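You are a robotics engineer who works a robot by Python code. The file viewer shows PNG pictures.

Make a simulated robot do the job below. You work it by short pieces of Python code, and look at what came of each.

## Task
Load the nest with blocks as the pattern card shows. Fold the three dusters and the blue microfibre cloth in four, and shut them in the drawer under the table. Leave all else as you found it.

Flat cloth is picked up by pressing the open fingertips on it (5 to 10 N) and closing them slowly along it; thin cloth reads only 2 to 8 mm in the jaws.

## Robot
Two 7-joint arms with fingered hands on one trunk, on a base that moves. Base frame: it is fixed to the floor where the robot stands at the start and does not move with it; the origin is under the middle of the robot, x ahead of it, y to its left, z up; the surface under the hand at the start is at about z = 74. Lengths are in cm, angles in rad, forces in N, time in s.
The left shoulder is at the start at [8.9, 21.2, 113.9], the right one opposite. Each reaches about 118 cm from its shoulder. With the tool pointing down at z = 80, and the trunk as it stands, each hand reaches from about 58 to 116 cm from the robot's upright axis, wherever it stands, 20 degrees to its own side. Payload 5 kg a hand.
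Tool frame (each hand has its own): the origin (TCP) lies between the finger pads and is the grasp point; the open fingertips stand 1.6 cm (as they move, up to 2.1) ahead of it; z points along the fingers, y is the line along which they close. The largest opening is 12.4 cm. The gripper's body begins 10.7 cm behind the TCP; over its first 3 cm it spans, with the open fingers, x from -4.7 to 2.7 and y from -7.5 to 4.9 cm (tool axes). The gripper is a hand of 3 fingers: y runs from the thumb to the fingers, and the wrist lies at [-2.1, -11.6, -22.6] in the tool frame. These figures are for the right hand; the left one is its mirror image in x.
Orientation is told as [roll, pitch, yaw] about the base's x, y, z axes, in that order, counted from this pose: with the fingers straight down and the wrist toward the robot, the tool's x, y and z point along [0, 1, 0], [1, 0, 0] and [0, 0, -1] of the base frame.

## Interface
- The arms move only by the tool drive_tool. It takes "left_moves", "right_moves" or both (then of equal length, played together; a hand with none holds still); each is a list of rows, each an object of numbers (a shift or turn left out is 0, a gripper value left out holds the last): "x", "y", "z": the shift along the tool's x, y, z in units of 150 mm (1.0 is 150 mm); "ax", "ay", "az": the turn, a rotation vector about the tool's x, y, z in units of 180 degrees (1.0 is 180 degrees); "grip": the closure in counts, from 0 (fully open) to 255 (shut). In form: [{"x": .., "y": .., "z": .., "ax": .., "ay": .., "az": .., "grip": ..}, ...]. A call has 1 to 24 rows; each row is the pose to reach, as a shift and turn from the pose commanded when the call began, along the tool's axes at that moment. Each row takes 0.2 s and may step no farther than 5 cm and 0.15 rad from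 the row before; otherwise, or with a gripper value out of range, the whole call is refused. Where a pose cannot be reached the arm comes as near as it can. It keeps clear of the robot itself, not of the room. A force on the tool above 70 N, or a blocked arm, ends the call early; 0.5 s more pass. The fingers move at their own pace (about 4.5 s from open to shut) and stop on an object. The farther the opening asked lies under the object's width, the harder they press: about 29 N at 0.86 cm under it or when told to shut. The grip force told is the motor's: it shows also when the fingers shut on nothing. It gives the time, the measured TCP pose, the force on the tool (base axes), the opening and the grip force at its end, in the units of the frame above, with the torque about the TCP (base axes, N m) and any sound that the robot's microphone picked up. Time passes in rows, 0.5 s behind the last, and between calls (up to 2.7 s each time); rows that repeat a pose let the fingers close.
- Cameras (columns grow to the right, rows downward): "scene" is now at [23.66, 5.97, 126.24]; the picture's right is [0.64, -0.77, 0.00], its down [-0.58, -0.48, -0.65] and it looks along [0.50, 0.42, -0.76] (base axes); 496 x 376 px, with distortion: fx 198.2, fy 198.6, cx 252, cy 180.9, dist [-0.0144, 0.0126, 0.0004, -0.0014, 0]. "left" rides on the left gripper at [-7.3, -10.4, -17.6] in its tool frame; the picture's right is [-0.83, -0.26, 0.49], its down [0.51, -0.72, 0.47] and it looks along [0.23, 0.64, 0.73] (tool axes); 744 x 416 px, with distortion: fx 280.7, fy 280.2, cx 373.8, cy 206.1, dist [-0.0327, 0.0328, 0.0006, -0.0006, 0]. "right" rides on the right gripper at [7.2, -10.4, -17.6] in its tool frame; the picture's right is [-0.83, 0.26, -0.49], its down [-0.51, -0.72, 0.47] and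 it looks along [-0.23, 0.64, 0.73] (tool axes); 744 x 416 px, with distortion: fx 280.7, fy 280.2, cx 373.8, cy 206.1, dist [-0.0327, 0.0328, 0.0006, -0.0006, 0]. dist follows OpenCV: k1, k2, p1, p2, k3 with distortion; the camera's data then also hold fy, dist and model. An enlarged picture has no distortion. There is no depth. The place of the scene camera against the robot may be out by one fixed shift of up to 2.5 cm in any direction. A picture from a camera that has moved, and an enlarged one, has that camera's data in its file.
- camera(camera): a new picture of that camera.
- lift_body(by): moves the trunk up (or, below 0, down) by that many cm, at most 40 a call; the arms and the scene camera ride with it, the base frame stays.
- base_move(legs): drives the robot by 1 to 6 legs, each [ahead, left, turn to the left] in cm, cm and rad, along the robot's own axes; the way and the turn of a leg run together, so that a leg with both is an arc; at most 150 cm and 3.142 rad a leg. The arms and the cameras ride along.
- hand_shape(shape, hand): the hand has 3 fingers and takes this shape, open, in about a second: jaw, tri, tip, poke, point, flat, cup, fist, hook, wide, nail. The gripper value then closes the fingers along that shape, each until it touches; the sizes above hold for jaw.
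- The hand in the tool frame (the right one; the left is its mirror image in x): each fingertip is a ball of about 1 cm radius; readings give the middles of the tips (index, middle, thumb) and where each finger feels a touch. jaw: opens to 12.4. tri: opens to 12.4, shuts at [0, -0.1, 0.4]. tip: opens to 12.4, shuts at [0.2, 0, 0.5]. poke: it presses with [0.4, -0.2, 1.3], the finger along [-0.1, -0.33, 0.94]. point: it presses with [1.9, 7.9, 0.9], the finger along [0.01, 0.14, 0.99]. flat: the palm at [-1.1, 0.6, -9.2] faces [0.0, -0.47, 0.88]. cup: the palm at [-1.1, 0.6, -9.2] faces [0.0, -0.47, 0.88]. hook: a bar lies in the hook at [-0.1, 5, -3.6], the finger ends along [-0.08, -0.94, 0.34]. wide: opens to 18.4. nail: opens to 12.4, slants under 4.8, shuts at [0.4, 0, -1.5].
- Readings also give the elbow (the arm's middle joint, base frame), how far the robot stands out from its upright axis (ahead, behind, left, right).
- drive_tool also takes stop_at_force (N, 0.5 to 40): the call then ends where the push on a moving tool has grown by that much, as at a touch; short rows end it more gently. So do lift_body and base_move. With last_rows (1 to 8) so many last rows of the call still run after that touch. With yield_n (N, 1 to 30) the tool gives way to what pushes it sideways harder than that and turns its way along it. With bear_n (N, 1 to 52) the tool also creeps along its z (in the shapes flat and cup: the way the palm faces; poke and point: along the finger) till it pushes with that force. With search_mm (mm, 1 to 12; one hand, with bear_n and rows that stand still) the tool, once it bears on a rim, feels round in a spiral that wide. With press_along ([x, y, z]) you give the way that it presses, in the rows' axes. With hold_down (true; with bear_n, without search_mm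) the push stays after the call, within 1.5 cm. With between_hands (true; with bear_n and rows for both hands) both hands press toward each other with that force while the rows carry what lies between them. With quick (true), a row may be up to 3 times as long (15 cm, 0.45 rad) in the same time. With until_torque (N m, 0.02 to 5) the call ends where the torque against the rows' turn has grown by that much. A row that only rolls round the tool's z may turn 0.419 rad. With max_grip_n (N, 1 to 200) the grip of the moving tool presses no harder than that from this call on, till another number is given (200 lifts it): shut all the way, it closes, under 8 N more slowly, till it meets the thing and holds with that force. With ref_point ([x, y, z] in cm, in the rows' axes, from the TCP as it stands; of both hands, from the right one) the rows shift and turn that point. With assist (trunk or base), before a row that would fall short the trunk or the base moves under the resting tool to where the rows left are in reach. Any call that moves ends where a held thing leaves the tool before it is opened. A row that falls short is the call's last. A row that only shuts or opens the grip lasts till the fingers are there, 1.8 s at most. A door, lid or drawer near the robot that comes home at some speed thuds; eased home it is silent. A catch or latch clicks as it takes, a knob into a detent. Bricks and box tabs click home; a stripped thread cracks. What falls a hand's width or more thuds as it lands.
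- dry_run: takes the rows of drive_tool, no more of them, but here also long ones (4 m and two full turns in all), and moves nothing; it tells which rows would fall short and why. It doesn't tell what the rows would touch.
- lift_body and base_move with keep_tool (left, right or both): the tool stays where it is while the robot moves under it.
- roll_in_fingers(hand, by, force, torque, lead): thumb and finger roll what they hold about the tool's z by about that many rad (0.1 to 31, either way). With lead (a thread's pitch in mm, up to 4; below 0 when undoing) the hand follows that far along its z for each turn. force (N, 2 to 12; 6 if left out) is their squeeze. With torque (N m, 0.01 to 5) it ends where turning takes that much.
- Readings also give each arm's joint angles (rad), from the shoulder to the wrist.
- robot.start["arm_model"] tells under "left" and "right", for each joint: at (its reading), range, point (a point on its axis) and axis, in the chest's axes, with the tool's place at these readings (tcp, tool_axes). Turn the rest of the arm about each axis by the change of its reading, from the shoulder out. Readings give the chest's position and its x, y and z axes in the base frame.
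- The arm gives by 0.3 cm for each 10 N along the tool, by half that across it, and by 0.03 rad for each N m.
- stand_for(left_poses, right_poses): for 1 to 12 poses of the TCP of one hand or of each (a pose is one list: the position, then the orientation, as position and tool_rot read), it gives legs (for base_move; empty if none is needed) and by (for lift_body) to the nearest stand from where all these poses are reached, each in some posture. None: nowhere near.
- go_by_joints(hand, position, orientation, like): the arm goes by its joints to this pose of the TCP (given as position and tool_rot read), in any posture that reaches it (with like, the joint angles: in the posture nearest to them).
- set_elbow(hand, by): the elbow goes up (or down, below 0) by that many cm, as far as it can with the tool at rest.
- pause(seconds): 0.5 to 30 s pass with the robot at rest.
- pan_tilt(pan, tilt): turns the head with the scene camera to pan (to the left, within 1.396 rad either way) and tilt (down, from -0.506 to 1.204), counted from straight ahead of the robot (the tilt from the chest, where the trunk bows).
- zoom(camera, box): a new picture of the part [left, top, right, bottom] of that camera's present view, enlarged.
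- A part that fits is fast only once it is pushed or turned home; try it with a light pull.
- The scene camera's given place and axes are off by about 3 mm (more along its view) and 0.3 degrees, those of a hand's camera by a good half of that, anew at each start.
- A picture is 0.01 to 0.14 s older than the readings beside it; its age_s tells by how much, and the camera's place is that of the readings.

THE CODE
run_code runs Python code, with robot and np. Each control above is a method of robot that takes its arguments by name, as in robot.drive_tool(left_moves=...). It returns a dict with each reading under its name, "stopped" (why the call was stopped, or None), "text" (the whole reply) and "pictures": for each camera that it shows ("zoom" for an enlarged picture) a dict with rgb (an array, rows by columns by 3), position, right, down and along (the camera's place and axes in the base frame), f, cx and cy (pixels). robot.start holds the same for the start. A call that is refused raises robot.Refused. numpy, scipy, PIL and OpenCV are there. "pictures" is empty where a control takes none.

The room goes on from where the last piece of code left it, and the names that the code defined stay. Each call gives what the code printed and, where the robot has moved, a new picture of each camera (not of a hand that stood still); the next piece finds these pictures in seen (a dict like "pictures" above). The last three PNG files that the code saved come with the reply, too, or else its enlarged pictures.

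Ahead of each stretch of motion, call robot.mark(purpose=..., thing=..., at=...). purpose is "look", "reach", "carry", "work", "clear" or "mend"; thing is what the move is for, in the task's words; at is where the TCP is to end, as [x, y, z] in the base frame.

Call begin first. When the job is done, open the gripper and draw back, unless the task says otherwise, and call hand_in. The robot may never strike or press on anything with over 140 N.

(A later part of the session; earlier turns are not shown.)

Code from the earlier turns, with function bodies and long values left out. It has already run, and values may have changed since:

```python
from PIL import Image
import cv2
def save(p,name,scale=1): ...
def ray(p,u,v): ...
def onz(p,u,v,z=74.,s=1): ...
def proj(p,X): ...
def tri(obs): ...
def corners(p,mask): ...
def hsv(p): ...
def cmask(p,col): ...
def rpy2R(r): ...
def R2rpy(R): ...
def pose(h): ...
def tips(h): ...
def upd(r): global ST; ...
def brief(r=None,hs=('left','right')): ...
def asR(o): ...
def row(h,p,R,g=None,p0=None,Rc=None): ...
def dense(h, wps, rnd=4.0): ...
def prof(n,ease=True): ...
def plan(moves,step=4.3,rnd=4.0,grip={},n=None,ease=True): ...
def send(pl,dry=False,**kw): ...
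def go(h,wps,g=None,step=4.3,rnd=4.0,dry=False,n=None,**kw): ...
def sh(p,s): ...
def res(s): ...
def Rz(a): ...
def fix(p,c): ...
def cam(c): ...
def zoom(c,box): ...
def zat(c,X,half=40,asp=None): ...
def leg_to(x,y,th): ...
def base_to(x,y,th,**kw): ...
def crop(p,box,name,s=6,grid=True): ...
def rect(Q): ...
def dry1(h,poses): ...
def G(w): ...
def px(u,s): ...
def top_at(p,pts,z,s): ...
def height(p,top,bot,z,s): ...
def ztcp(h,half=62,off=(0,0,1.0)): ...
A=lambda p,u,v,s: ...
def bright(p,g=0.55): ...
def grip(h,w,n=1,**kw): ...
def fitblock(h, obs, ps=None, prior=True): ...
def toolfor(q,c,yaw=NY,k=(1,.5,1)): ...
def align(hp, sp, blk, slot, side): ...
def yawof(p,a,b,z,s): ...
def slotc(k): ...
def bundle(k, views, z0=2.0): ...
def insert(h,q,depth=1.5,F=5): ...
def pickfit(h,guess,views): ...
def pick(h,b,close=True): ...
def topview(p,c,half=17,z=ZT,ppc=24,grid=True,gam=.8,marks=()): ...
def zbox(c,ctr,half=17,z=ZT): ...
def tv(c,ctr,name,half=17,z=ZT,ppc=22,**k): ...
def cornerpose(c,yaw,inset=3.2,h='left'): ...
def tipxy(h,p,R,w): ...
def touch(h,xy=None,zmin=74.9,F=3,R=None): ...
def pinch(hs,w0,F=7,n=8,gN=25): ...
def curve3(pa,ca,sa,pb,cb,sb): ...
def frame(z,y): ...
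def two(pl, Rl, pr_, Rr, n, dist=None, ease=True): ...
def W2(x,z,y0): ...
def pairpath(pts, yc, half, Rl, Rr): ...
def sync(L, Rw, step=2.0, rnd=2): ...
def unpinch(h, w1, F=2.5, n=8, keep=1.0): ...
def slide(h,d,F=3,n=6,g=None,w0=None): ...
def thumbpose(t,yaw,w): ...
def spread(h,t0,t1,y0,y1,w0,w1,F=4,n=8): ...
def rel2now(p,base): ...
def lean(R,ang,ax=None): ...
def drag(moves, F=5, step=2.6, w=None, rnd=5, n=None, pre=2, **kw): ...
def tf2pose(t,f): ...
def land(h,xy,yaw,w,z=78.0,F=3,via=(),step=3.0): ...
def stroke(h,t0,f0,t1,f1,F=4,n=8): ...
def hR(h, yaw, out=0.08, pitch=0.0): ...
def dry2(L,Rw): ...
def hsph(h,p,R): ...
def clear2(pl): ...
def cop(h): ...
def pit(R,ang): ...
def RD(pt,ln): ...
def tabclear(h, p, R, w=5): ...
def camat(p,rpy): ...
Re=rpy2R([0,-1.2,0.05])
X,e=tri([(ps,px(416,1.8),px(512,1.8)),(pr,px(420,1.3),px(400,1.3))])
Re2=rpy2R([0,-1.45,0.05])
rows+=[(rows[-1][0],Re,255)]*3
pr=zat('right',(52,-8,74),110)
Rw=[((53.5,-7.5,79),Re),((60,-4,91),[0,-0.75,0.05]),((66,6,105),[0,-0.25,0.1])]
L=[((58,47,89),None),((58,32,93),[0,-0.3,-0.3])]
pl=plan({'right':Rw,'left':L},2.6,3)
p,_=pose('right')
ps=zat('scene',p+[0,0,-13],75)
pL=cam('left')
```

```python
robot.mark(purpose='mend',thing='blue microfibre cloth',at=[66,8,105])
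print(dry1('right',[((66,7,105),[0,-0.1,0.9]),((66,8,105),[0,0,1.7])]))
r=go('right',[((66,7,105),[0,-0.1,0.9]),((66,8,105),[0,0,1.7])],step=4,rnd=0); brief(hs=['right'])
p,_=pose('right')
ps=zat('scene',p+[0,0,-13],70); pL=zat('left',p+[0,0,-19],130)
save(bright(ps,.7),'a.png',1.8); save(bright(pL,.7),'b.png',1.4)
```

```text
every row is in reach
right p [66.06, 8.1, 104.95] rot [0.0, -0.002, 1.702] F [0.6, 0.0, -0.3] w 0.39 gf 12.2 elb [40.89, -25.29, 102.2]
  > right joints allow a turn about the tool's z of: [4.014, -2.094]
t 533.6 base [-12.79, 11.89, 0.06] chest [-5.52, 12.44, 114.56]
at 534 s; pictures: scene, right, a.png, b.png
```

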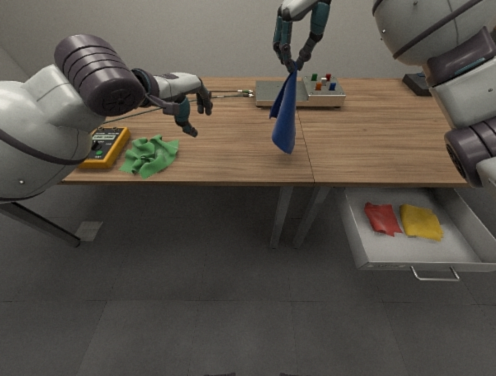

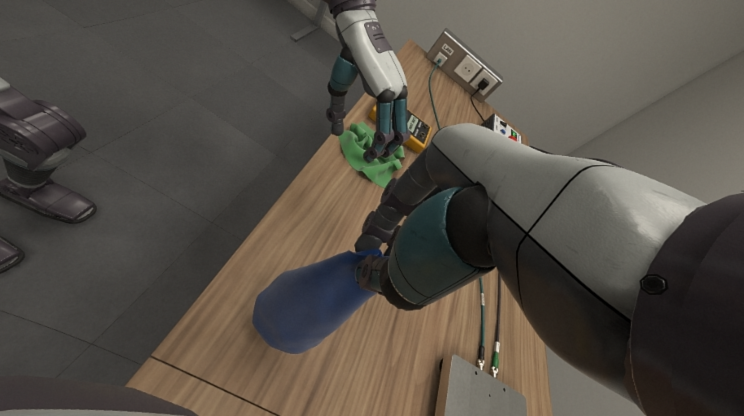

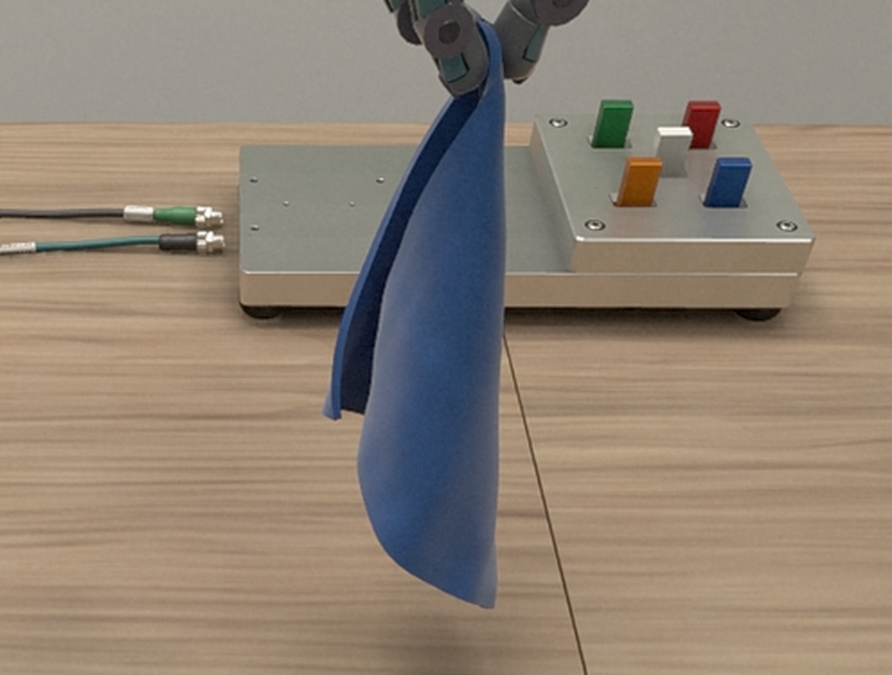

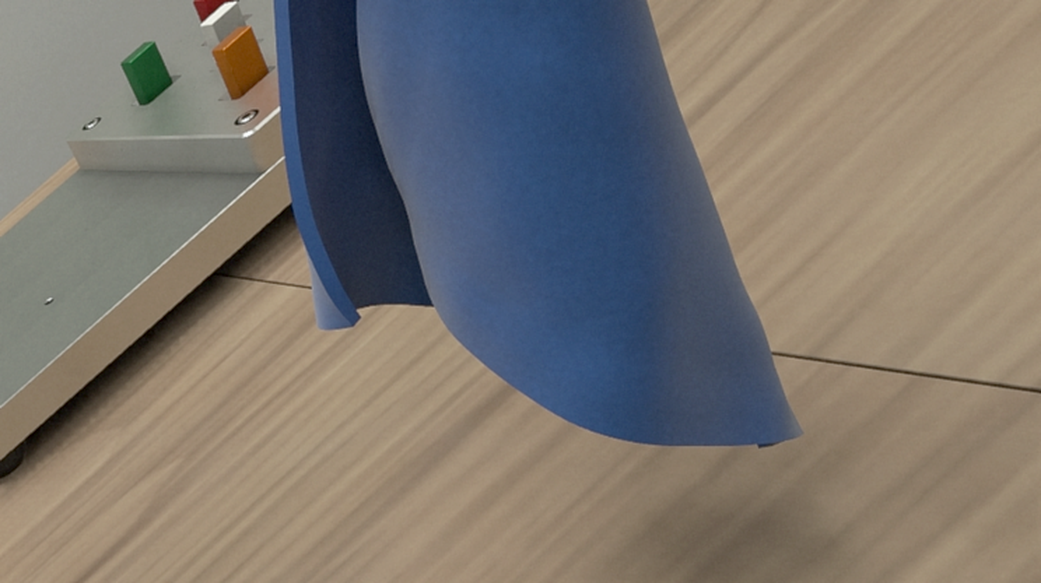

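```python
ps=zat('scene',(70,13,87),20); pL=zat('left',(70,13,87),45)
save(bright(ps,.65),'a.png',1.8); save(bright(pL,.65),'b.png',1.3)
```

```text
at 537 s; pictures: a.png, b.png
```

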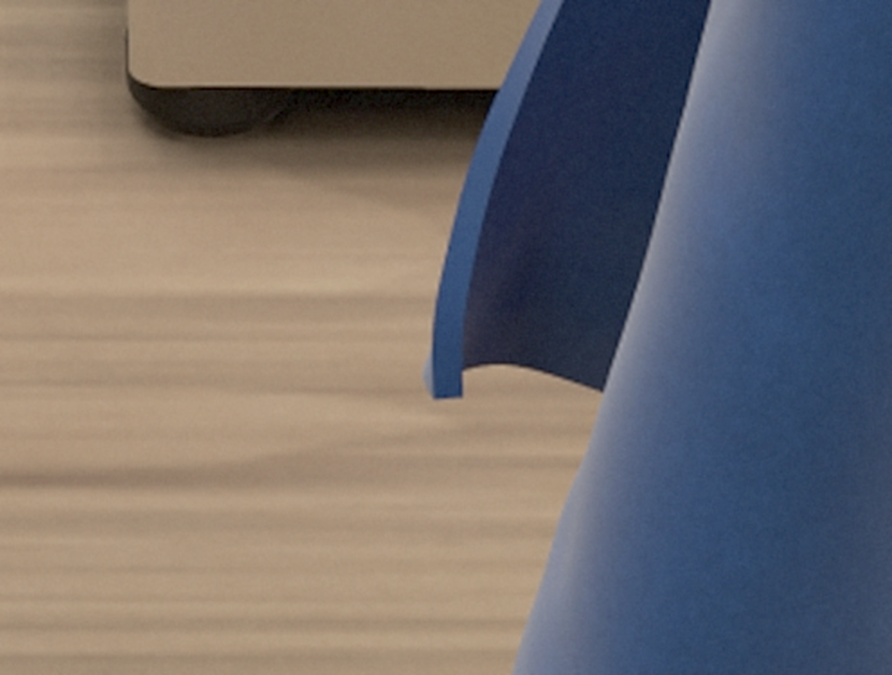

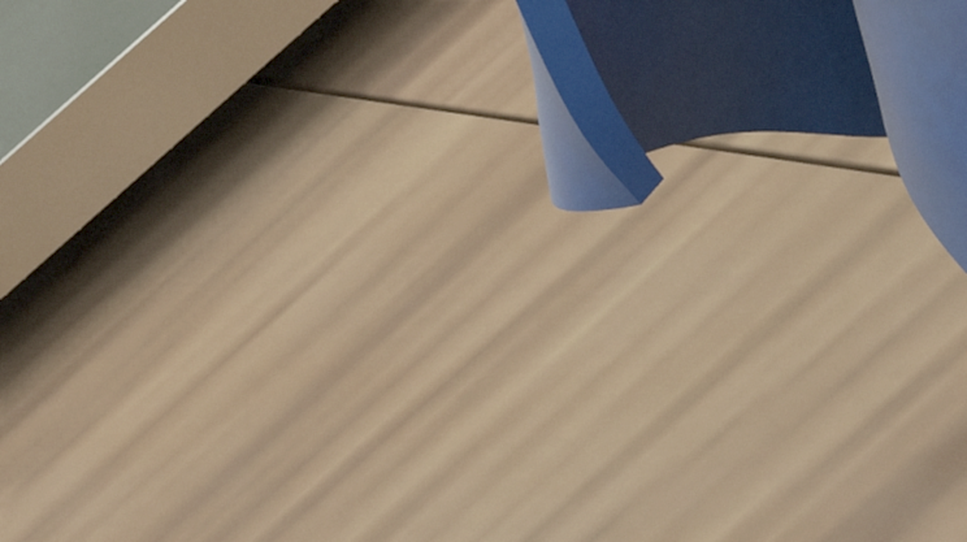

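```python
ps=zat('scene',(68,12,90),40); pL=zat('left',(68,12,88),90)
save(bright(ps,.65),'a.png',1.8); save(bright(pL,.65),'b.png',1.3)
```

```text
at 537 s; pictures: a.png, b.png
```

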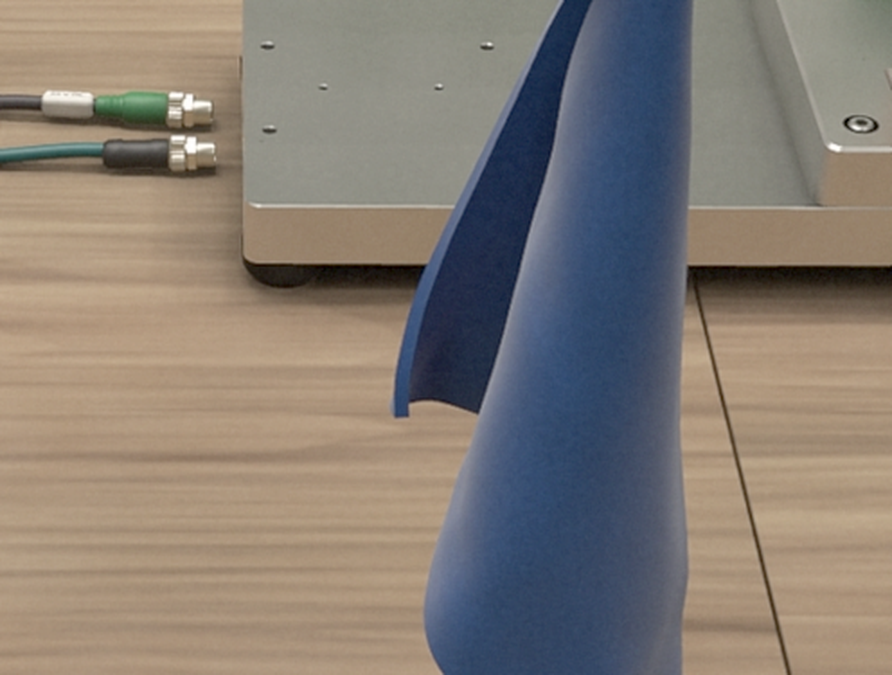

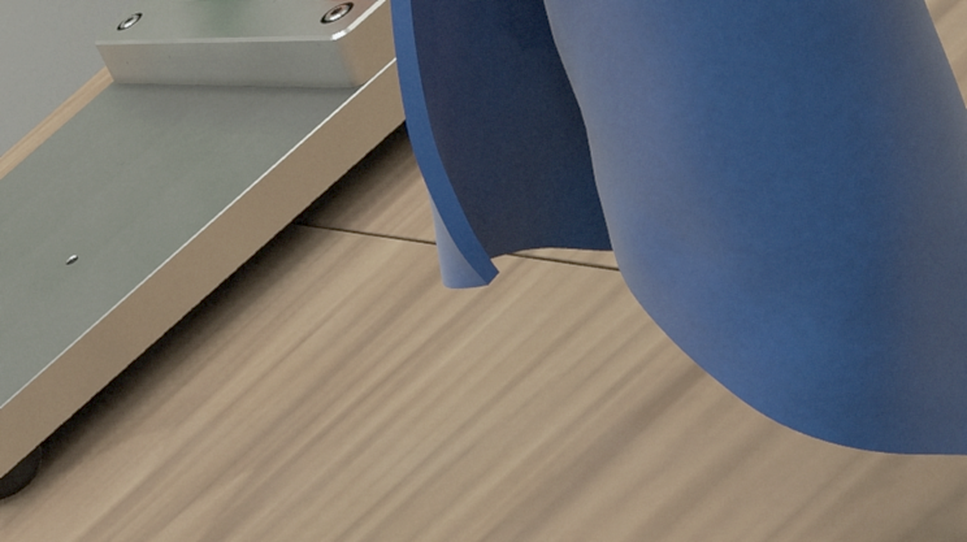

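```python
print('B',tri([A(ps,401,416,1.8),A(pL,494,279,1.3)]))
print('edge up'); curve3(pL,[(470,240),(440,185),(420,120),(405,40)],1.3,ps,[(401,416),(403,370),(413,320),(432,265),(470,185),(515,100),(560,0)],1.8)
print('bottom'); curve3(ps,[(412,402),(430,400),(455,405),(478,412)],1.8,pL,[(445,285),(470,268),(495,257),(540,247),(610,250),(700,262)],1.3)
print('C lobe'); print(onz(ps,px(425,1.8),px(610,1.8),84), onz(pL,px(630,1.3),px(290,1.3),85))
print(pL['position'])
```

```text
B (array([66.145, 13.086, 88.901]), [0.11093443154625993, 0.11093443154624023])
edge up
(470, 240) [66.41 13.12 89.99] 0.01 [403. 372.]
(440, 185) [66.92 12.95 91.15] 0.01 [412. 324.]
(420, 120) [67.25 12.61 92.42] 0.01 [428. 275.]
(405, 40) [67.6  12.06 93.84] 0.0 [454. 219.]
bottom
(412, 402) [65.62 12.84 89.58] 0.0 [515. 253.]
(430, 400) [66.78 12.29 88.89] 0.0 [504. 255.]
(455, 405) [67.66 11.51 88.16] 0.0 [512. 253.]
(478, 412) [68.2  10.78 87.59] 0.0 [526. 250.]
C lobe
[63.671 12.053 84.   ] [67.956  8.89  85.   ]
[ 41.4   29.6  106.88]
at 537 s; pictures: none, as the robot has not moved
```

```python
zt=np.array([0.82,-0.57,-0.15]); Rg=frame(zt,[0.57,0.82,0]); w=4.0
def tcp_for_thumb(T,R,w): return np.array(T)-R@np.array([0,-(w/2+1.05),0.35])
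Ta,Tb,Tc=(60,14.5,90.6),(64.6,12.0,90.3),(67.0,11.6,90.2)
wp=[(tcp_for_thumb(T,Rg,w),Rg) for T in(Ta,Tb,Tc)]
print([x[0].round(1) for x in wp],R2rpy(Rg))
Rmid=frame([0.35,-0.6,-0.7],[0.9,-0.1,0.4]); Rend=rpy2R([0,0,-1.57])
print(dry1('left',wp+[((72,14,92),Rmid),((77.5,14,96),Rend),((77.5,14,77),Rend),((77.5,28,77),Rend),((77.5,2,85),Rend)]))
print(dry1('right',[((61,14,98),[0,0,1.57]),((61,14,77),[0,0,1.57]),((61,28,77),[0,0,1.57]),((61,2,85),[0,0,1.57])]))
```

```text
[array([61.5, 17.2, 90.7]), array([66.1, 14.7, 90.4]), array([68.5, 14.3, 90.3])] [-1.422 -0.     0.963]
every row is in reach
every row is in reach
at 537 s; pictures: scene
```

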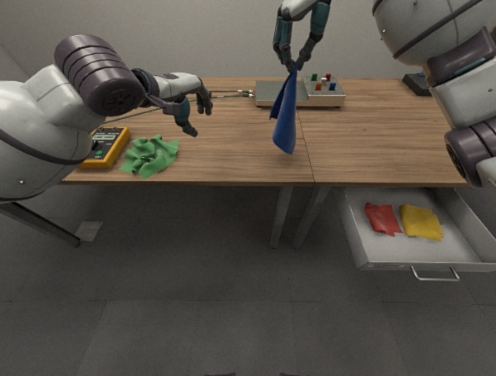

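```python
robot.mark(purpose='mend',thing='blue microfibre cloth',at=list(wp[0][0]))
r=go('left',[((57,24,92),frame([0.7,-0.45,-0.55],[0.75,0.6,0.3])),wp[0]],g=G(w),step=4,rnd=3); brief(hs=['left']); print(tips('left'))
ps=zat('scene',(66,12,90),40); pL=zat('left',(66,13,90),110)
save(bright(ps,.65),'a.png',1.8); save(bright(pL,.65),'b.png',1.3)
```

```text
left p [61.46, 17.17, 90.59] rot [-1.419, -0.007, 0.956] F [0.6, -0.3, 0.4] w 4.13 gf 0.1 elb [6.1, 42.1, 67.5]
  > left joints allow a turn about the tool's z of: [5.76, -2.094]
t 541.0 base [-12.79, 11.89, 0.06] chest [-5.5, 12.46, 114.5]
[[63.612 19.157 91.366]
 [63.439 19.508 88.992]
 [59.909 14.471 90.544]]
at 542 s; pictures: scene, left, a.png, b.png
```

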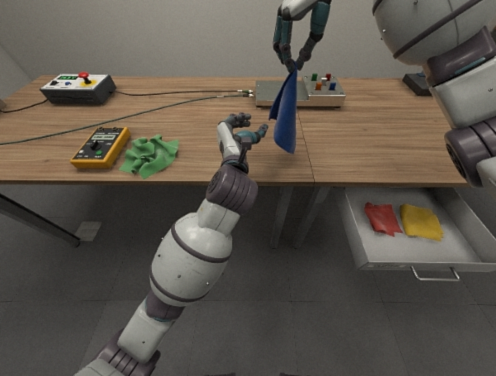

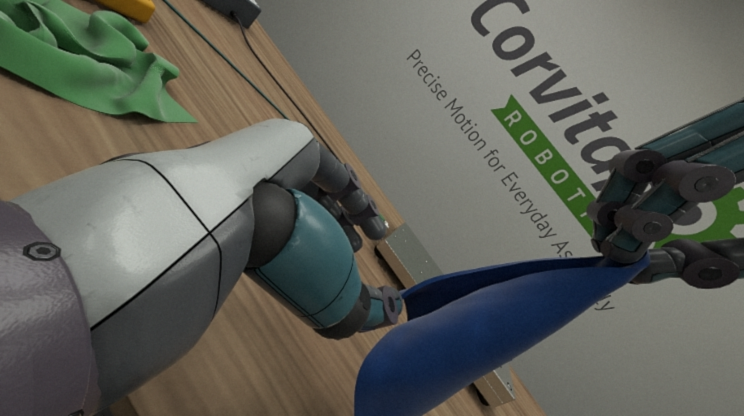

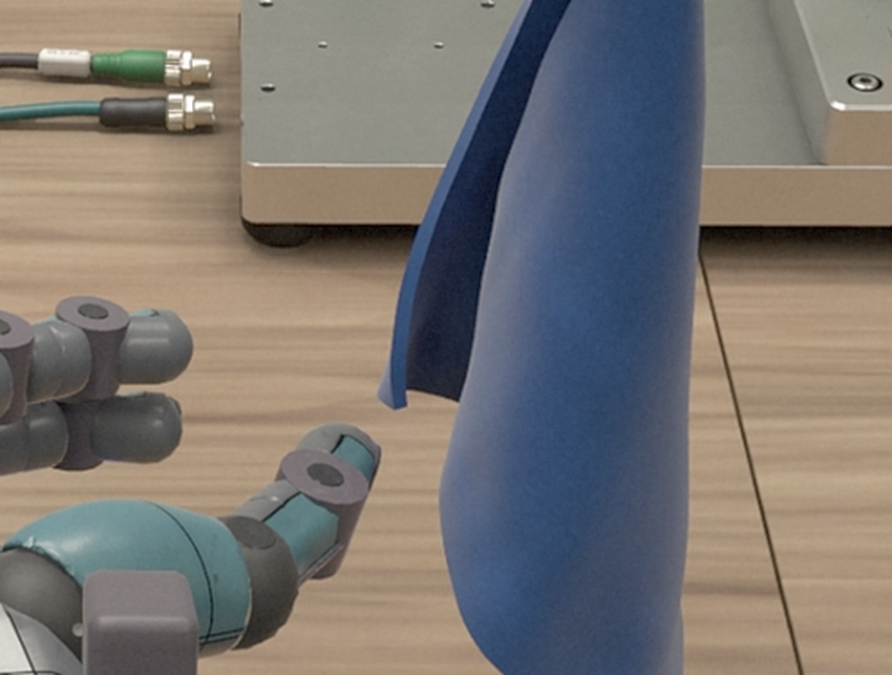

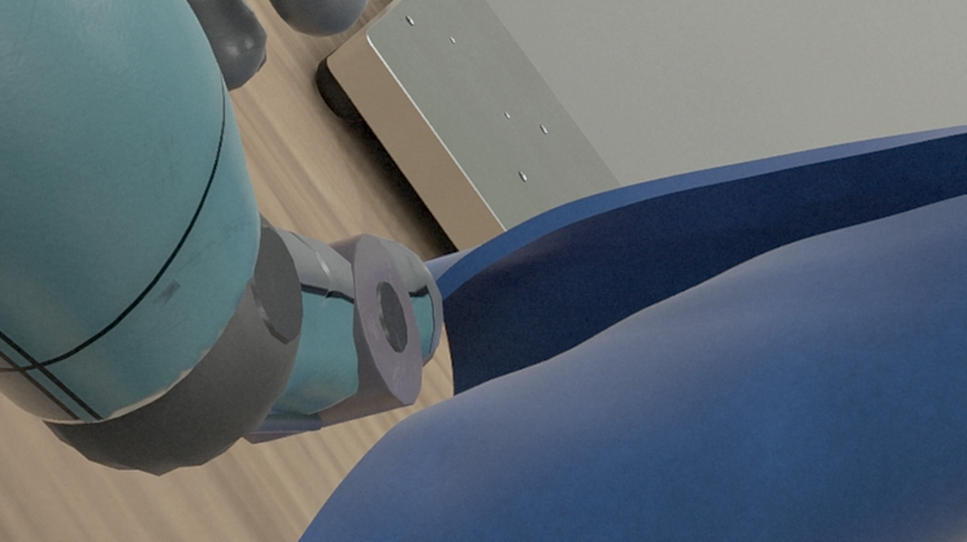

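```python
ps=zat('scene',(66,12,90),40); pL=zat('left',(66,13,90),110)
im=np.array(Image.fromarray(bright(ps,.65)['rgb']).resize((int(496*1.8),int(376*1.8)),Image.LANCZOS))
for X in list(tips('left'))+[np.array(Tc),np.array([66.1,13.1,88.9])]:
    u,v=(proj(ps,X)[0]+.5)*1.8; cv2.circle(im,(int(u),int(v)),5,(255,0,255),1)
Image.fromarray(im).save('a.png')
im=np.array(Image.fromarray(bright(pL,.65)['rgb']).resize((int(744*1.3),int(416*1.3)),Image.LANCZOS))
for X in [np.array(Tc),(66.1,13.1,88.9),(66.41,13.12,89.99),(66.92,12.95,91.15),(67.25,12.61,92.42)]:
    u,v=(proj(pL,X)[0]+.5)*1.3; cv2.circle(im,(int(u),int(v)),5,(255,0,255),1)
Image.fromarray(im).save('b.png')
```

```text
at 542 s; pictures: a.png, b.png
```

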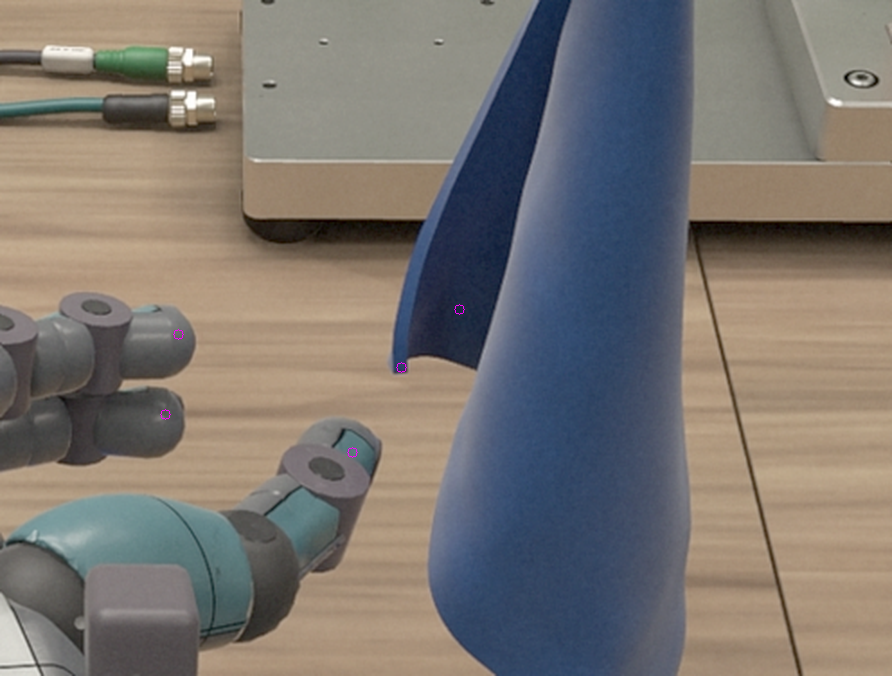

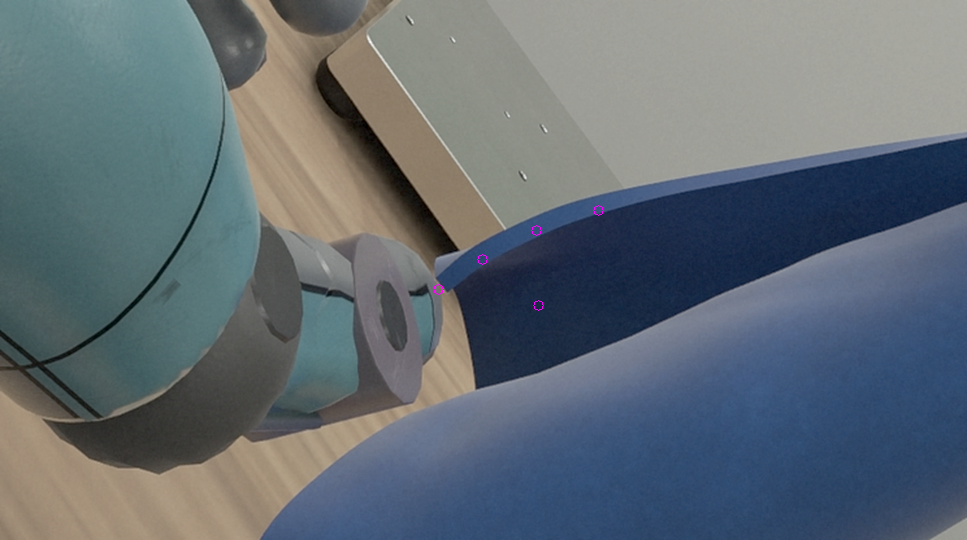

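```python
Tb,Tc=(64.6,11.9,90.4),(67.2,11.5,90.3)
robot.mark(purpose='mend',thing='blue microfibre cloth',at=list(tcp_for_thumb(Tc,Rg,0.3)))
r=go('left',[(tcp_for_thumb(T,Rg,w),Rg) for T in(Tb,Tc)],step=1.4,rnd=1)
save(bright(zat('left',(67,13,90),100),.65),'c.png',1.2)
rows=[(tcp_for_thumb(Tc,Rg,x),Rg,G(x)) for x in (3.4,2.8,2.2,1.6,1.0)]+[(tcp_for_thumb(Tc,Rg,0.5),Rg,255)]*4
r=send({'left':rows},max_grip_n=12); brief(); print(tips('left'))
save(bright(zat('scene',(67,12,91),34),.65),'a.png',1.8); save(bright(zat('left',(67,13,90),100),.65),'b.png',1.2)
```

```text
left p [67.7, 12.8, 90.39] rot [-1.424, 0.0, 0.965] F [0.3, 0.0, 0.5] w 0.0 gf 12.8 elb [14.11, 42.81, 70.39]
right p [66.07, 8.11, 104.95] rot [0.0, 0.0, 1.7] F [0.6, 0.3, -0.5] w 0.39 gf 11.9 elb [40.9, -25.3, 102.21]
  > left_mean force: [0.37, -0.11, 0.44]
  > right_mean force: [0.51, 0.25, -0.48]
  > left joints allow a turn about the tool's z of: [5.934, -2.094]
t 547.1 base [-12.79, 11.89, 0.06] chest [-5.52, 12.46, 114.55]
[[68.492 12.921 91.113]
 [68.001 12.762 88.723]
 [67.243 11.438 90.361]]
at 547 s; pictures: scene, left, c.png, a.png, b.png
```

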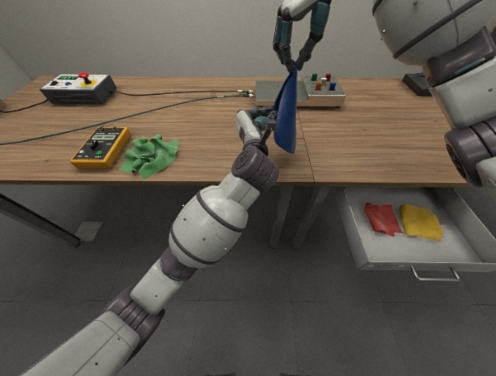

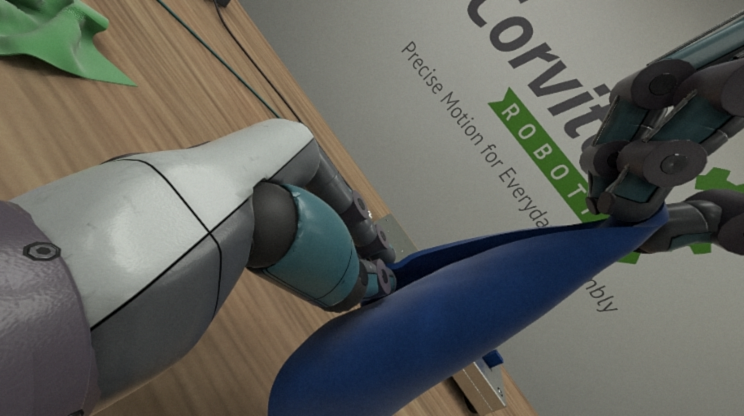

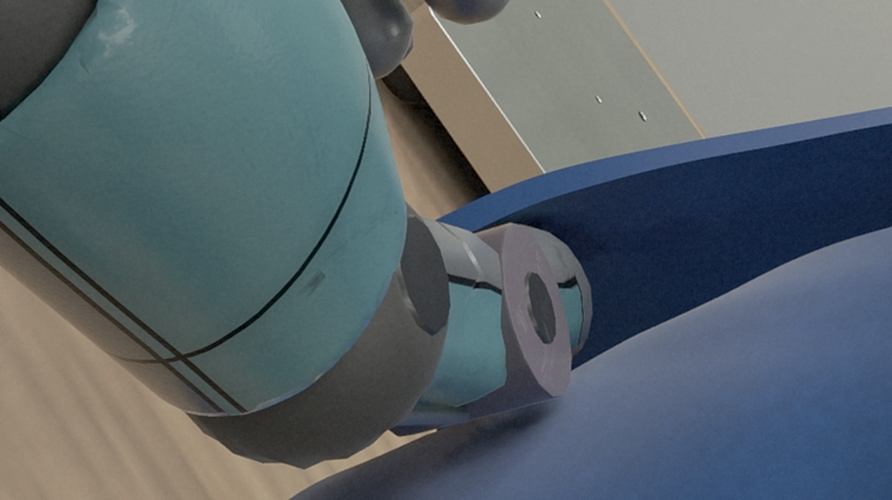

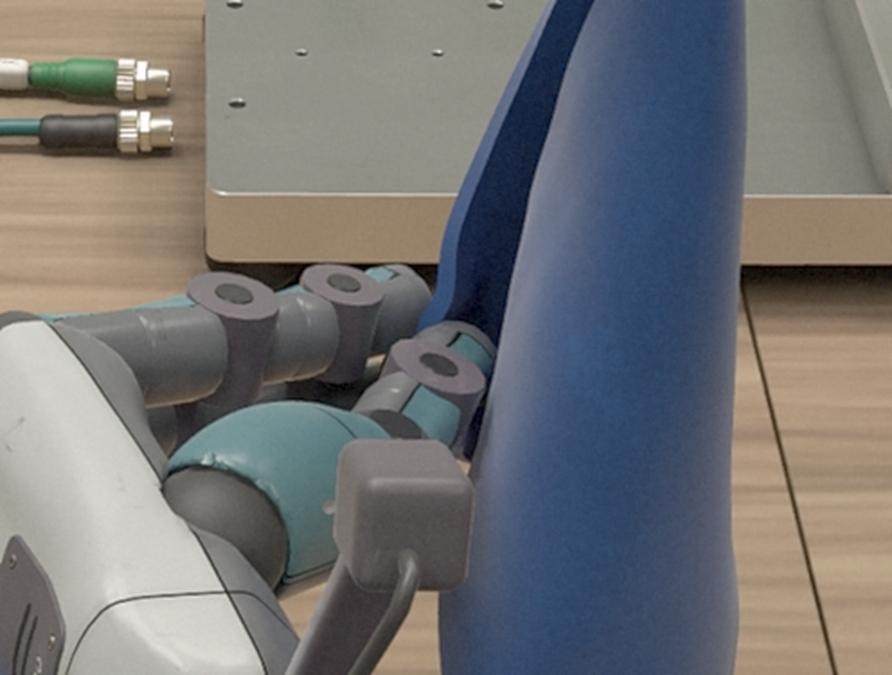

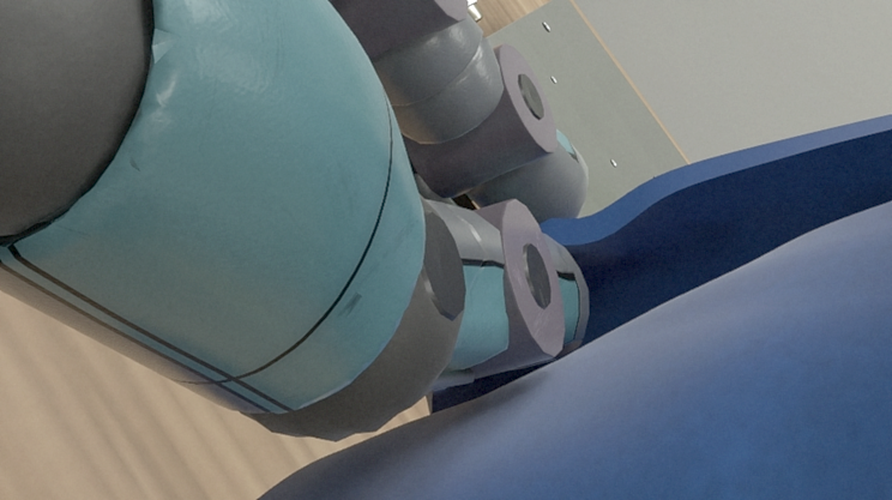

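```python
a,Ra=pose('left'); b,Rb=pose('right'); d0=a-b; print(d0,np.linalg.norm(d0))
def unit(v): v=np.array(v,float); return v/np.linalg.norm(v)
Dd=15.2
keys=[((64.5,9,103),unit([0.45,0.33,-0.83]),frame([0.25,-0.9,-0.3],[0.95,0.2,0.15]),1.65),
      ((62.5,11,100.5),unit([0.8,0.25,-0.52]),frame([0.0,-0.7,-0.7],[0.75,-0.45,0.45]),1.6),
      ((61,14,97),unit([1,0,0]),rpy2R([0,0,-1.57]),1.57)]
L=[(np.array(k[0])+Dd*k[1],k[2]) for k in keys]; Rw=[(np.array(k[0]),rpy2R([0,0,k[3]])) for k in keys]
pl=sync(L,Rw,2.6,1.5); print(len(pl['left']),clear2(pl))
for i,(x,y) in enumerate(zip(pl['left'],pl['right'])):
    d=x[0]-y[0]; pl['left'][i]=(y[0]+unit(d)*Dd,x[1],None)
print([round(float(np.dot(unit(y[0]-x[0]),x[1][:,1])),2) for x,y in zip(pl['left'],pl['right'])])
send(pl,dry=True);
```

```text
[  1.63   4.69 -14.56] 15.38332213795187
23 [9.3 9.2 9.1 9.  9.  9.1 9.1 8.7 8.1 7.5 7.  6.6 6.3 6.  5.8 5.8 6.  6.4 7.  7.7 7.8 7.7 7.6]
[-0.31, -0.31, -0.32, -0.33, -0.35, -0.37, -0.36, -0.34, -0.33, -0.31, -0.3, -0.28, -0.27, -0.25, -0.24, -0.23, -0.22, -0.19, -0.16, -0.12, -0.07, -0.03, -0.0]
every row is in reach
left fingertips at the last pose, as now bent (base frame): [[75.4, 13.7, 96.4], [77.7, 13.8, 96.4], [76.2, 15.4, 96.4]]
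right fingertips at the last pose, as now bent (base frame): [[60.1, 15.1, 96.5], [62.5, 14.7, 96.7], [60.9, 13.1, 96.8]]
at 547 s; pictures: scene
```

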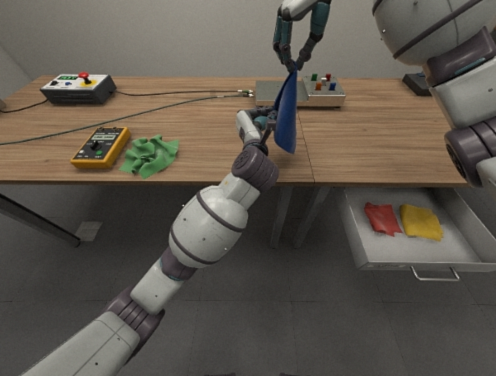

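```python
robot.mark(purpose='mend',thing='blue microfibre cloth',at=[76.2,14,97])
r=send(pl); brief()
save(bright(zat('scene',(68,14,88),60),.7),'a.png',1.6)
```

```text
left p [76.21, 14.05, 96.97] rot [-0.003, 0.0, -1.569] F [0.0, 0.3, -0.1] w 0.0 gf 12.1 elb [39.4, 45.1, 127.41]
right p [60.96, 13.95, 97.02] rot [-0.002, -0.002, 1.576] F [1.0, 0.0, -0.4] w 0.35 gf 12.0 elb [38.49, -26.0, 96.0]
  > left joints allow a turn about the tool's z of: [0.698, -0.873]
  > right joints allow a turn about the tool's z of: [2.967, -1.92]
t 552.5 base [-12.79, 11.9, 0.06] chest [-5.53, 12.45, 114.55]
at 553 s; pictures: scene, right, left, a.png
```

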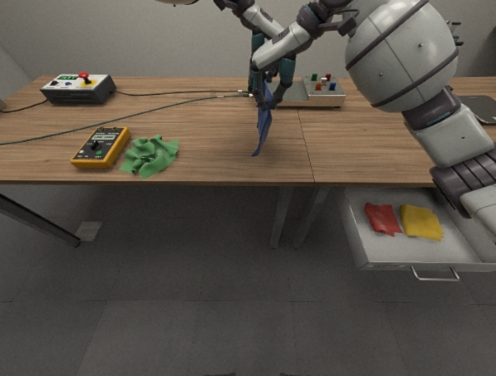

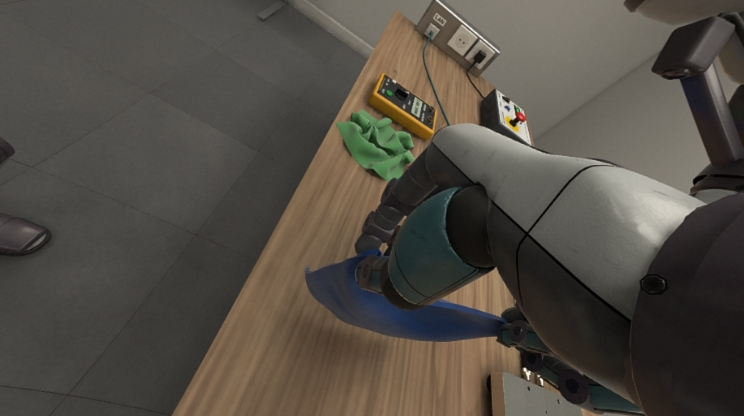

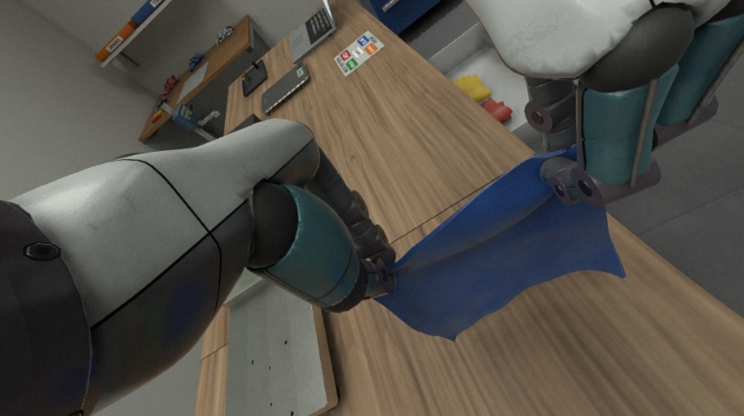

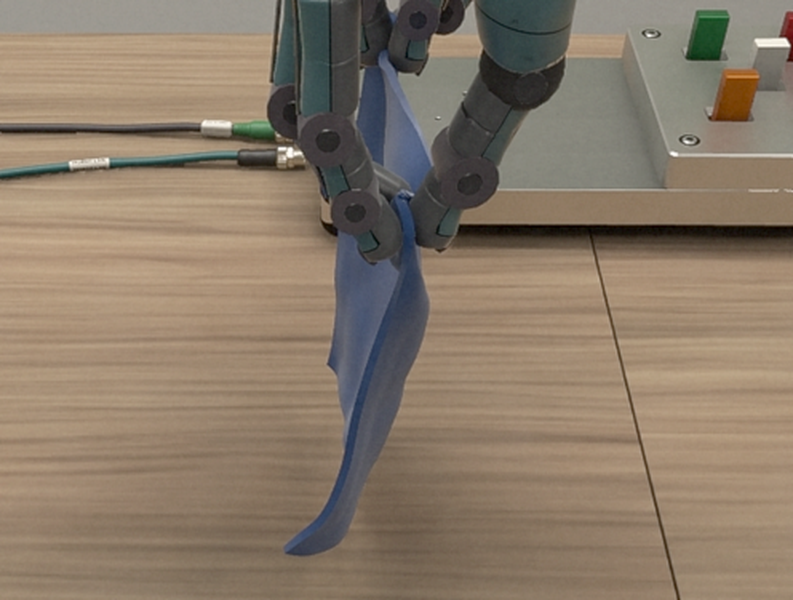

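```python
def RR(pt): return rpy2R([0,pt,1.571])
def RL(pt): return rpy2R([0,-pt,-1.571])
path=[(16,93.6,-0.05),(12,90.3,-0.12),(7.5,86.8,-0.15),(5.0,84.3,-0.1),(6.8,83.4,0.1),(9.6,81.6,0.3),(11.3,79.8,0.4)]
L=[((76.8,y,z),RL(pt)) for y,z,pt in path]; Rw=[((60.8,y,z),RR(pt)) for y,z,pt in path]
pl=sync(L,Rw,1.7,1.2); print(len(pl['left']),clear2(pl).min()); r=send(pl,dry=True)
if 'every row is in reach' in r['text']:
    robot.mark(purpose='work',thing='blue microfibre cloth',at=[60.8,11.3,79.8])
    r=send(pl); brief()
    tv('scene',(68,12),'a.png',half=15,ppc=24)
    tv('left',(68,12),'b.png',half=15,ppc=24,z=74.5)
    tv('right',(68,12),'c.png',half=15,ppc=24,z=74.5)
```

```text
18 7.9
every row is in reach
left fingertips at the last pose, as now bent (base frame): [[76.0, 10.7, 79.4], [78.3, 10.9, 79.3], [76.8, 12.2, 78.9]]
right fingertips at the last pose, as now bent (base frame): [[59.9, 12.1, 78.9], [62.3, 11.9, 79.2], [60.7, 10.4, 79.9]]
left p [76.72, 11.2, 79.8] rot [0.0, -0.403, -1.574] F [-1.2, -0.1, 0.2] w 0.0 gf 11.7 elb [39.99, 48.79, 106.77]
right p [60.74, 11.27, 79.81] rot [0.004, 0.405, 1.569] F [2.0, 0.4, -0.1] w 0.16 gf 12.4 elb [37.39, -24.39, 92.3]
  > left joints allow a turn about the tool's z of: [0.524, -1.222]
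  > right joints allow a turn about the tool's z of: [2.967, -1.92]
t 557.7 base [-12.79, 11.89, 0.06] chest [-5.52, 12.46, 114.57]
at 558 s; pictures: scene, right, left, a.png, b.png, c.png
```

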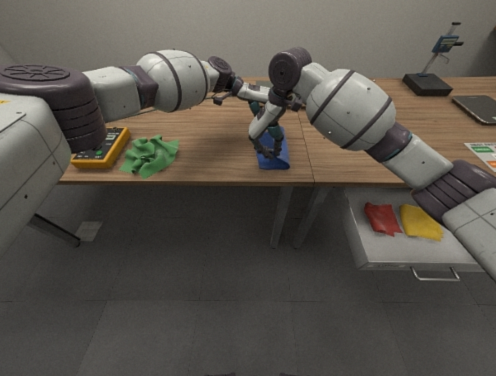

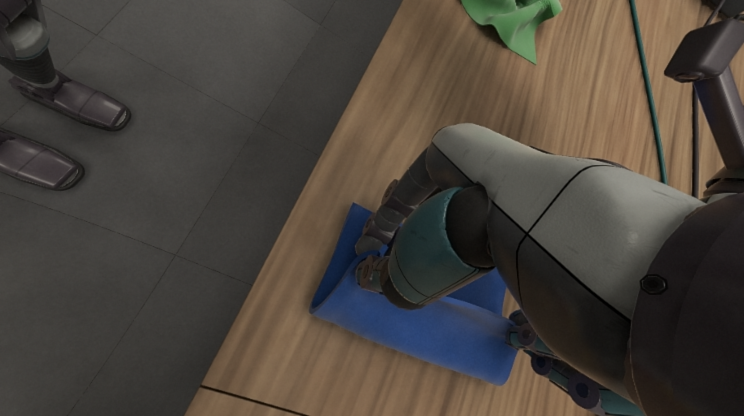

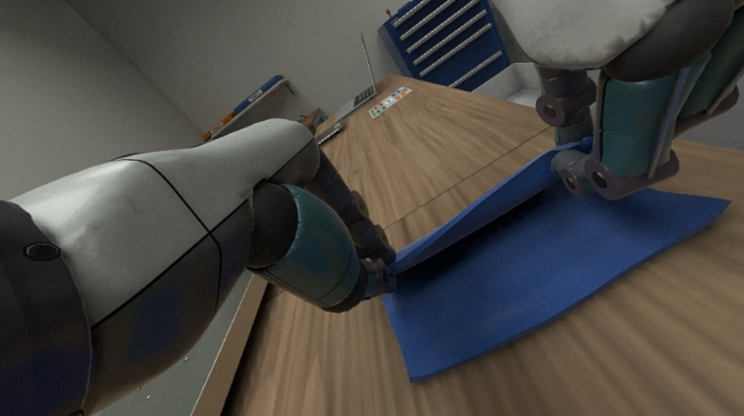

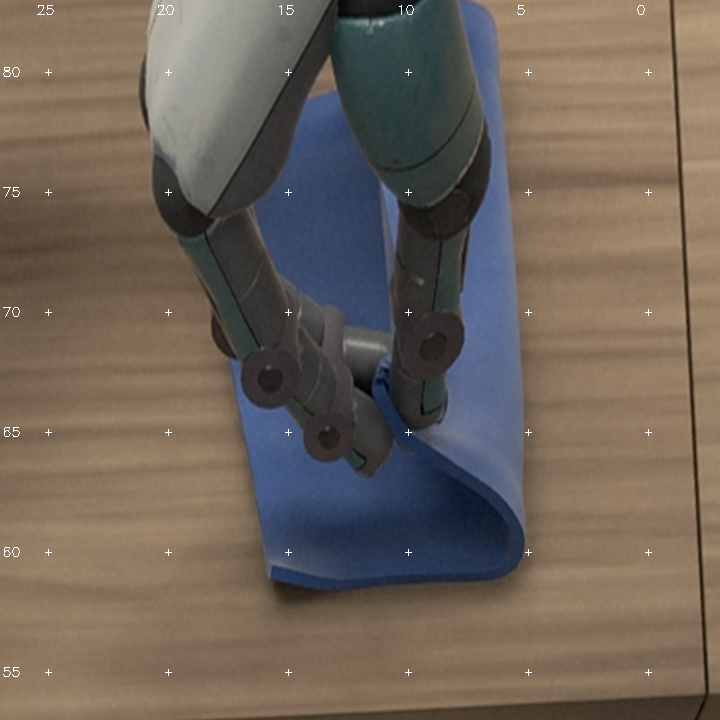

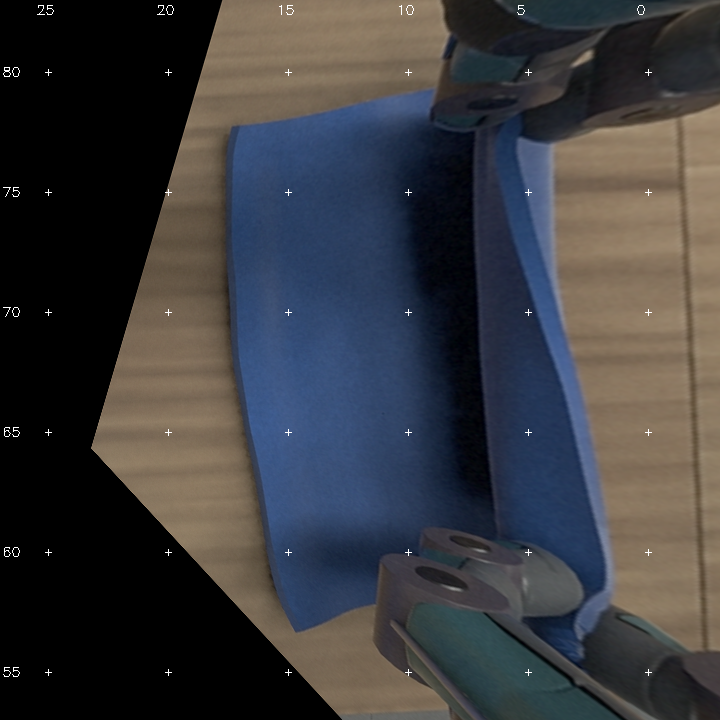

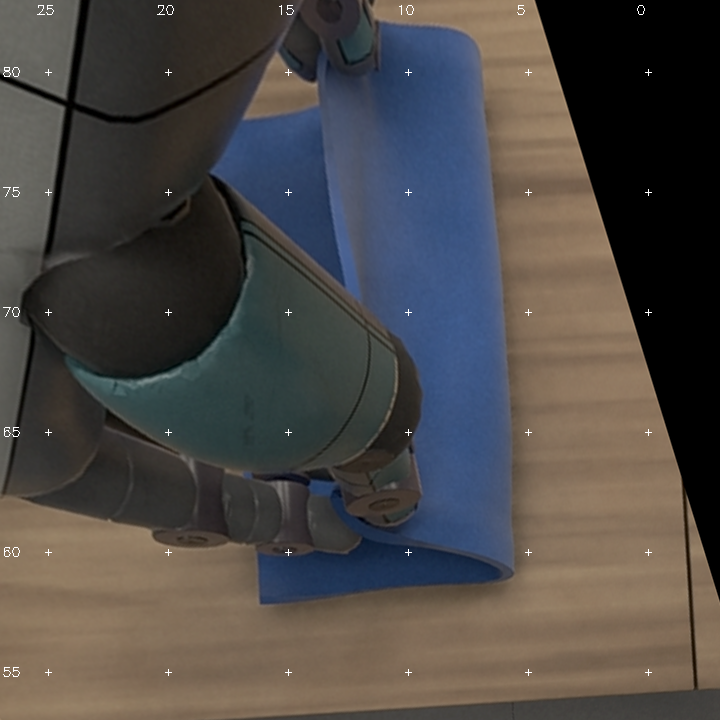

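```python
def RR(pt,dy=0): return rpy2R([0,pt,1.571+dy])
def RL(pt,dy=0): return rpy2R([0,-pt,-1.571+dy])
robot.mark(purpose='work',thing='blue microfibre cloth',at=[60.2,13.4,77.3])
pl=sync([((76.1,15.1,77.3),RL(0.45,0.1))],[((60.3,13.4,77.3),RR(0.45,0.1))],1.2,0)
r=send(pl); brief()
tv('scene',(68,12),'a.png',half=15,ppc=24)
tv('left',(68,12),'b.png',half=15,ppc=24,z=74.5)
tv('right',(68,12),'c.png',half=15,ppc=24,z=74.5)
```

```text
left p [76.12, 15.12, 77.25] rot [-0.002, -0.448, -1.468] F [-0.9, -0.2, 0.1] w 0.0 gf 12.6 elb [37.7, 53.59, 104.79]
right p [60.34, 13.32, 77.32] rot [0.0, 0.449, 1.67] F [2.1, 0.1, -0.1] w 0.16 gf 12.7 elb [37.89, -22.31, 91.8]
  > left joints allow a turn about the tool's z of: [0.873, -1.222]
  > right joints allow a turn about the tool's z of: [1.745, -1.92]
t 559.3 base [-12.79, 11.89, 0.06] chest [-5.52, 12.45, 114.57]
at 559 s; pictures: scene, right, left, a.png, b.png, c.png
```

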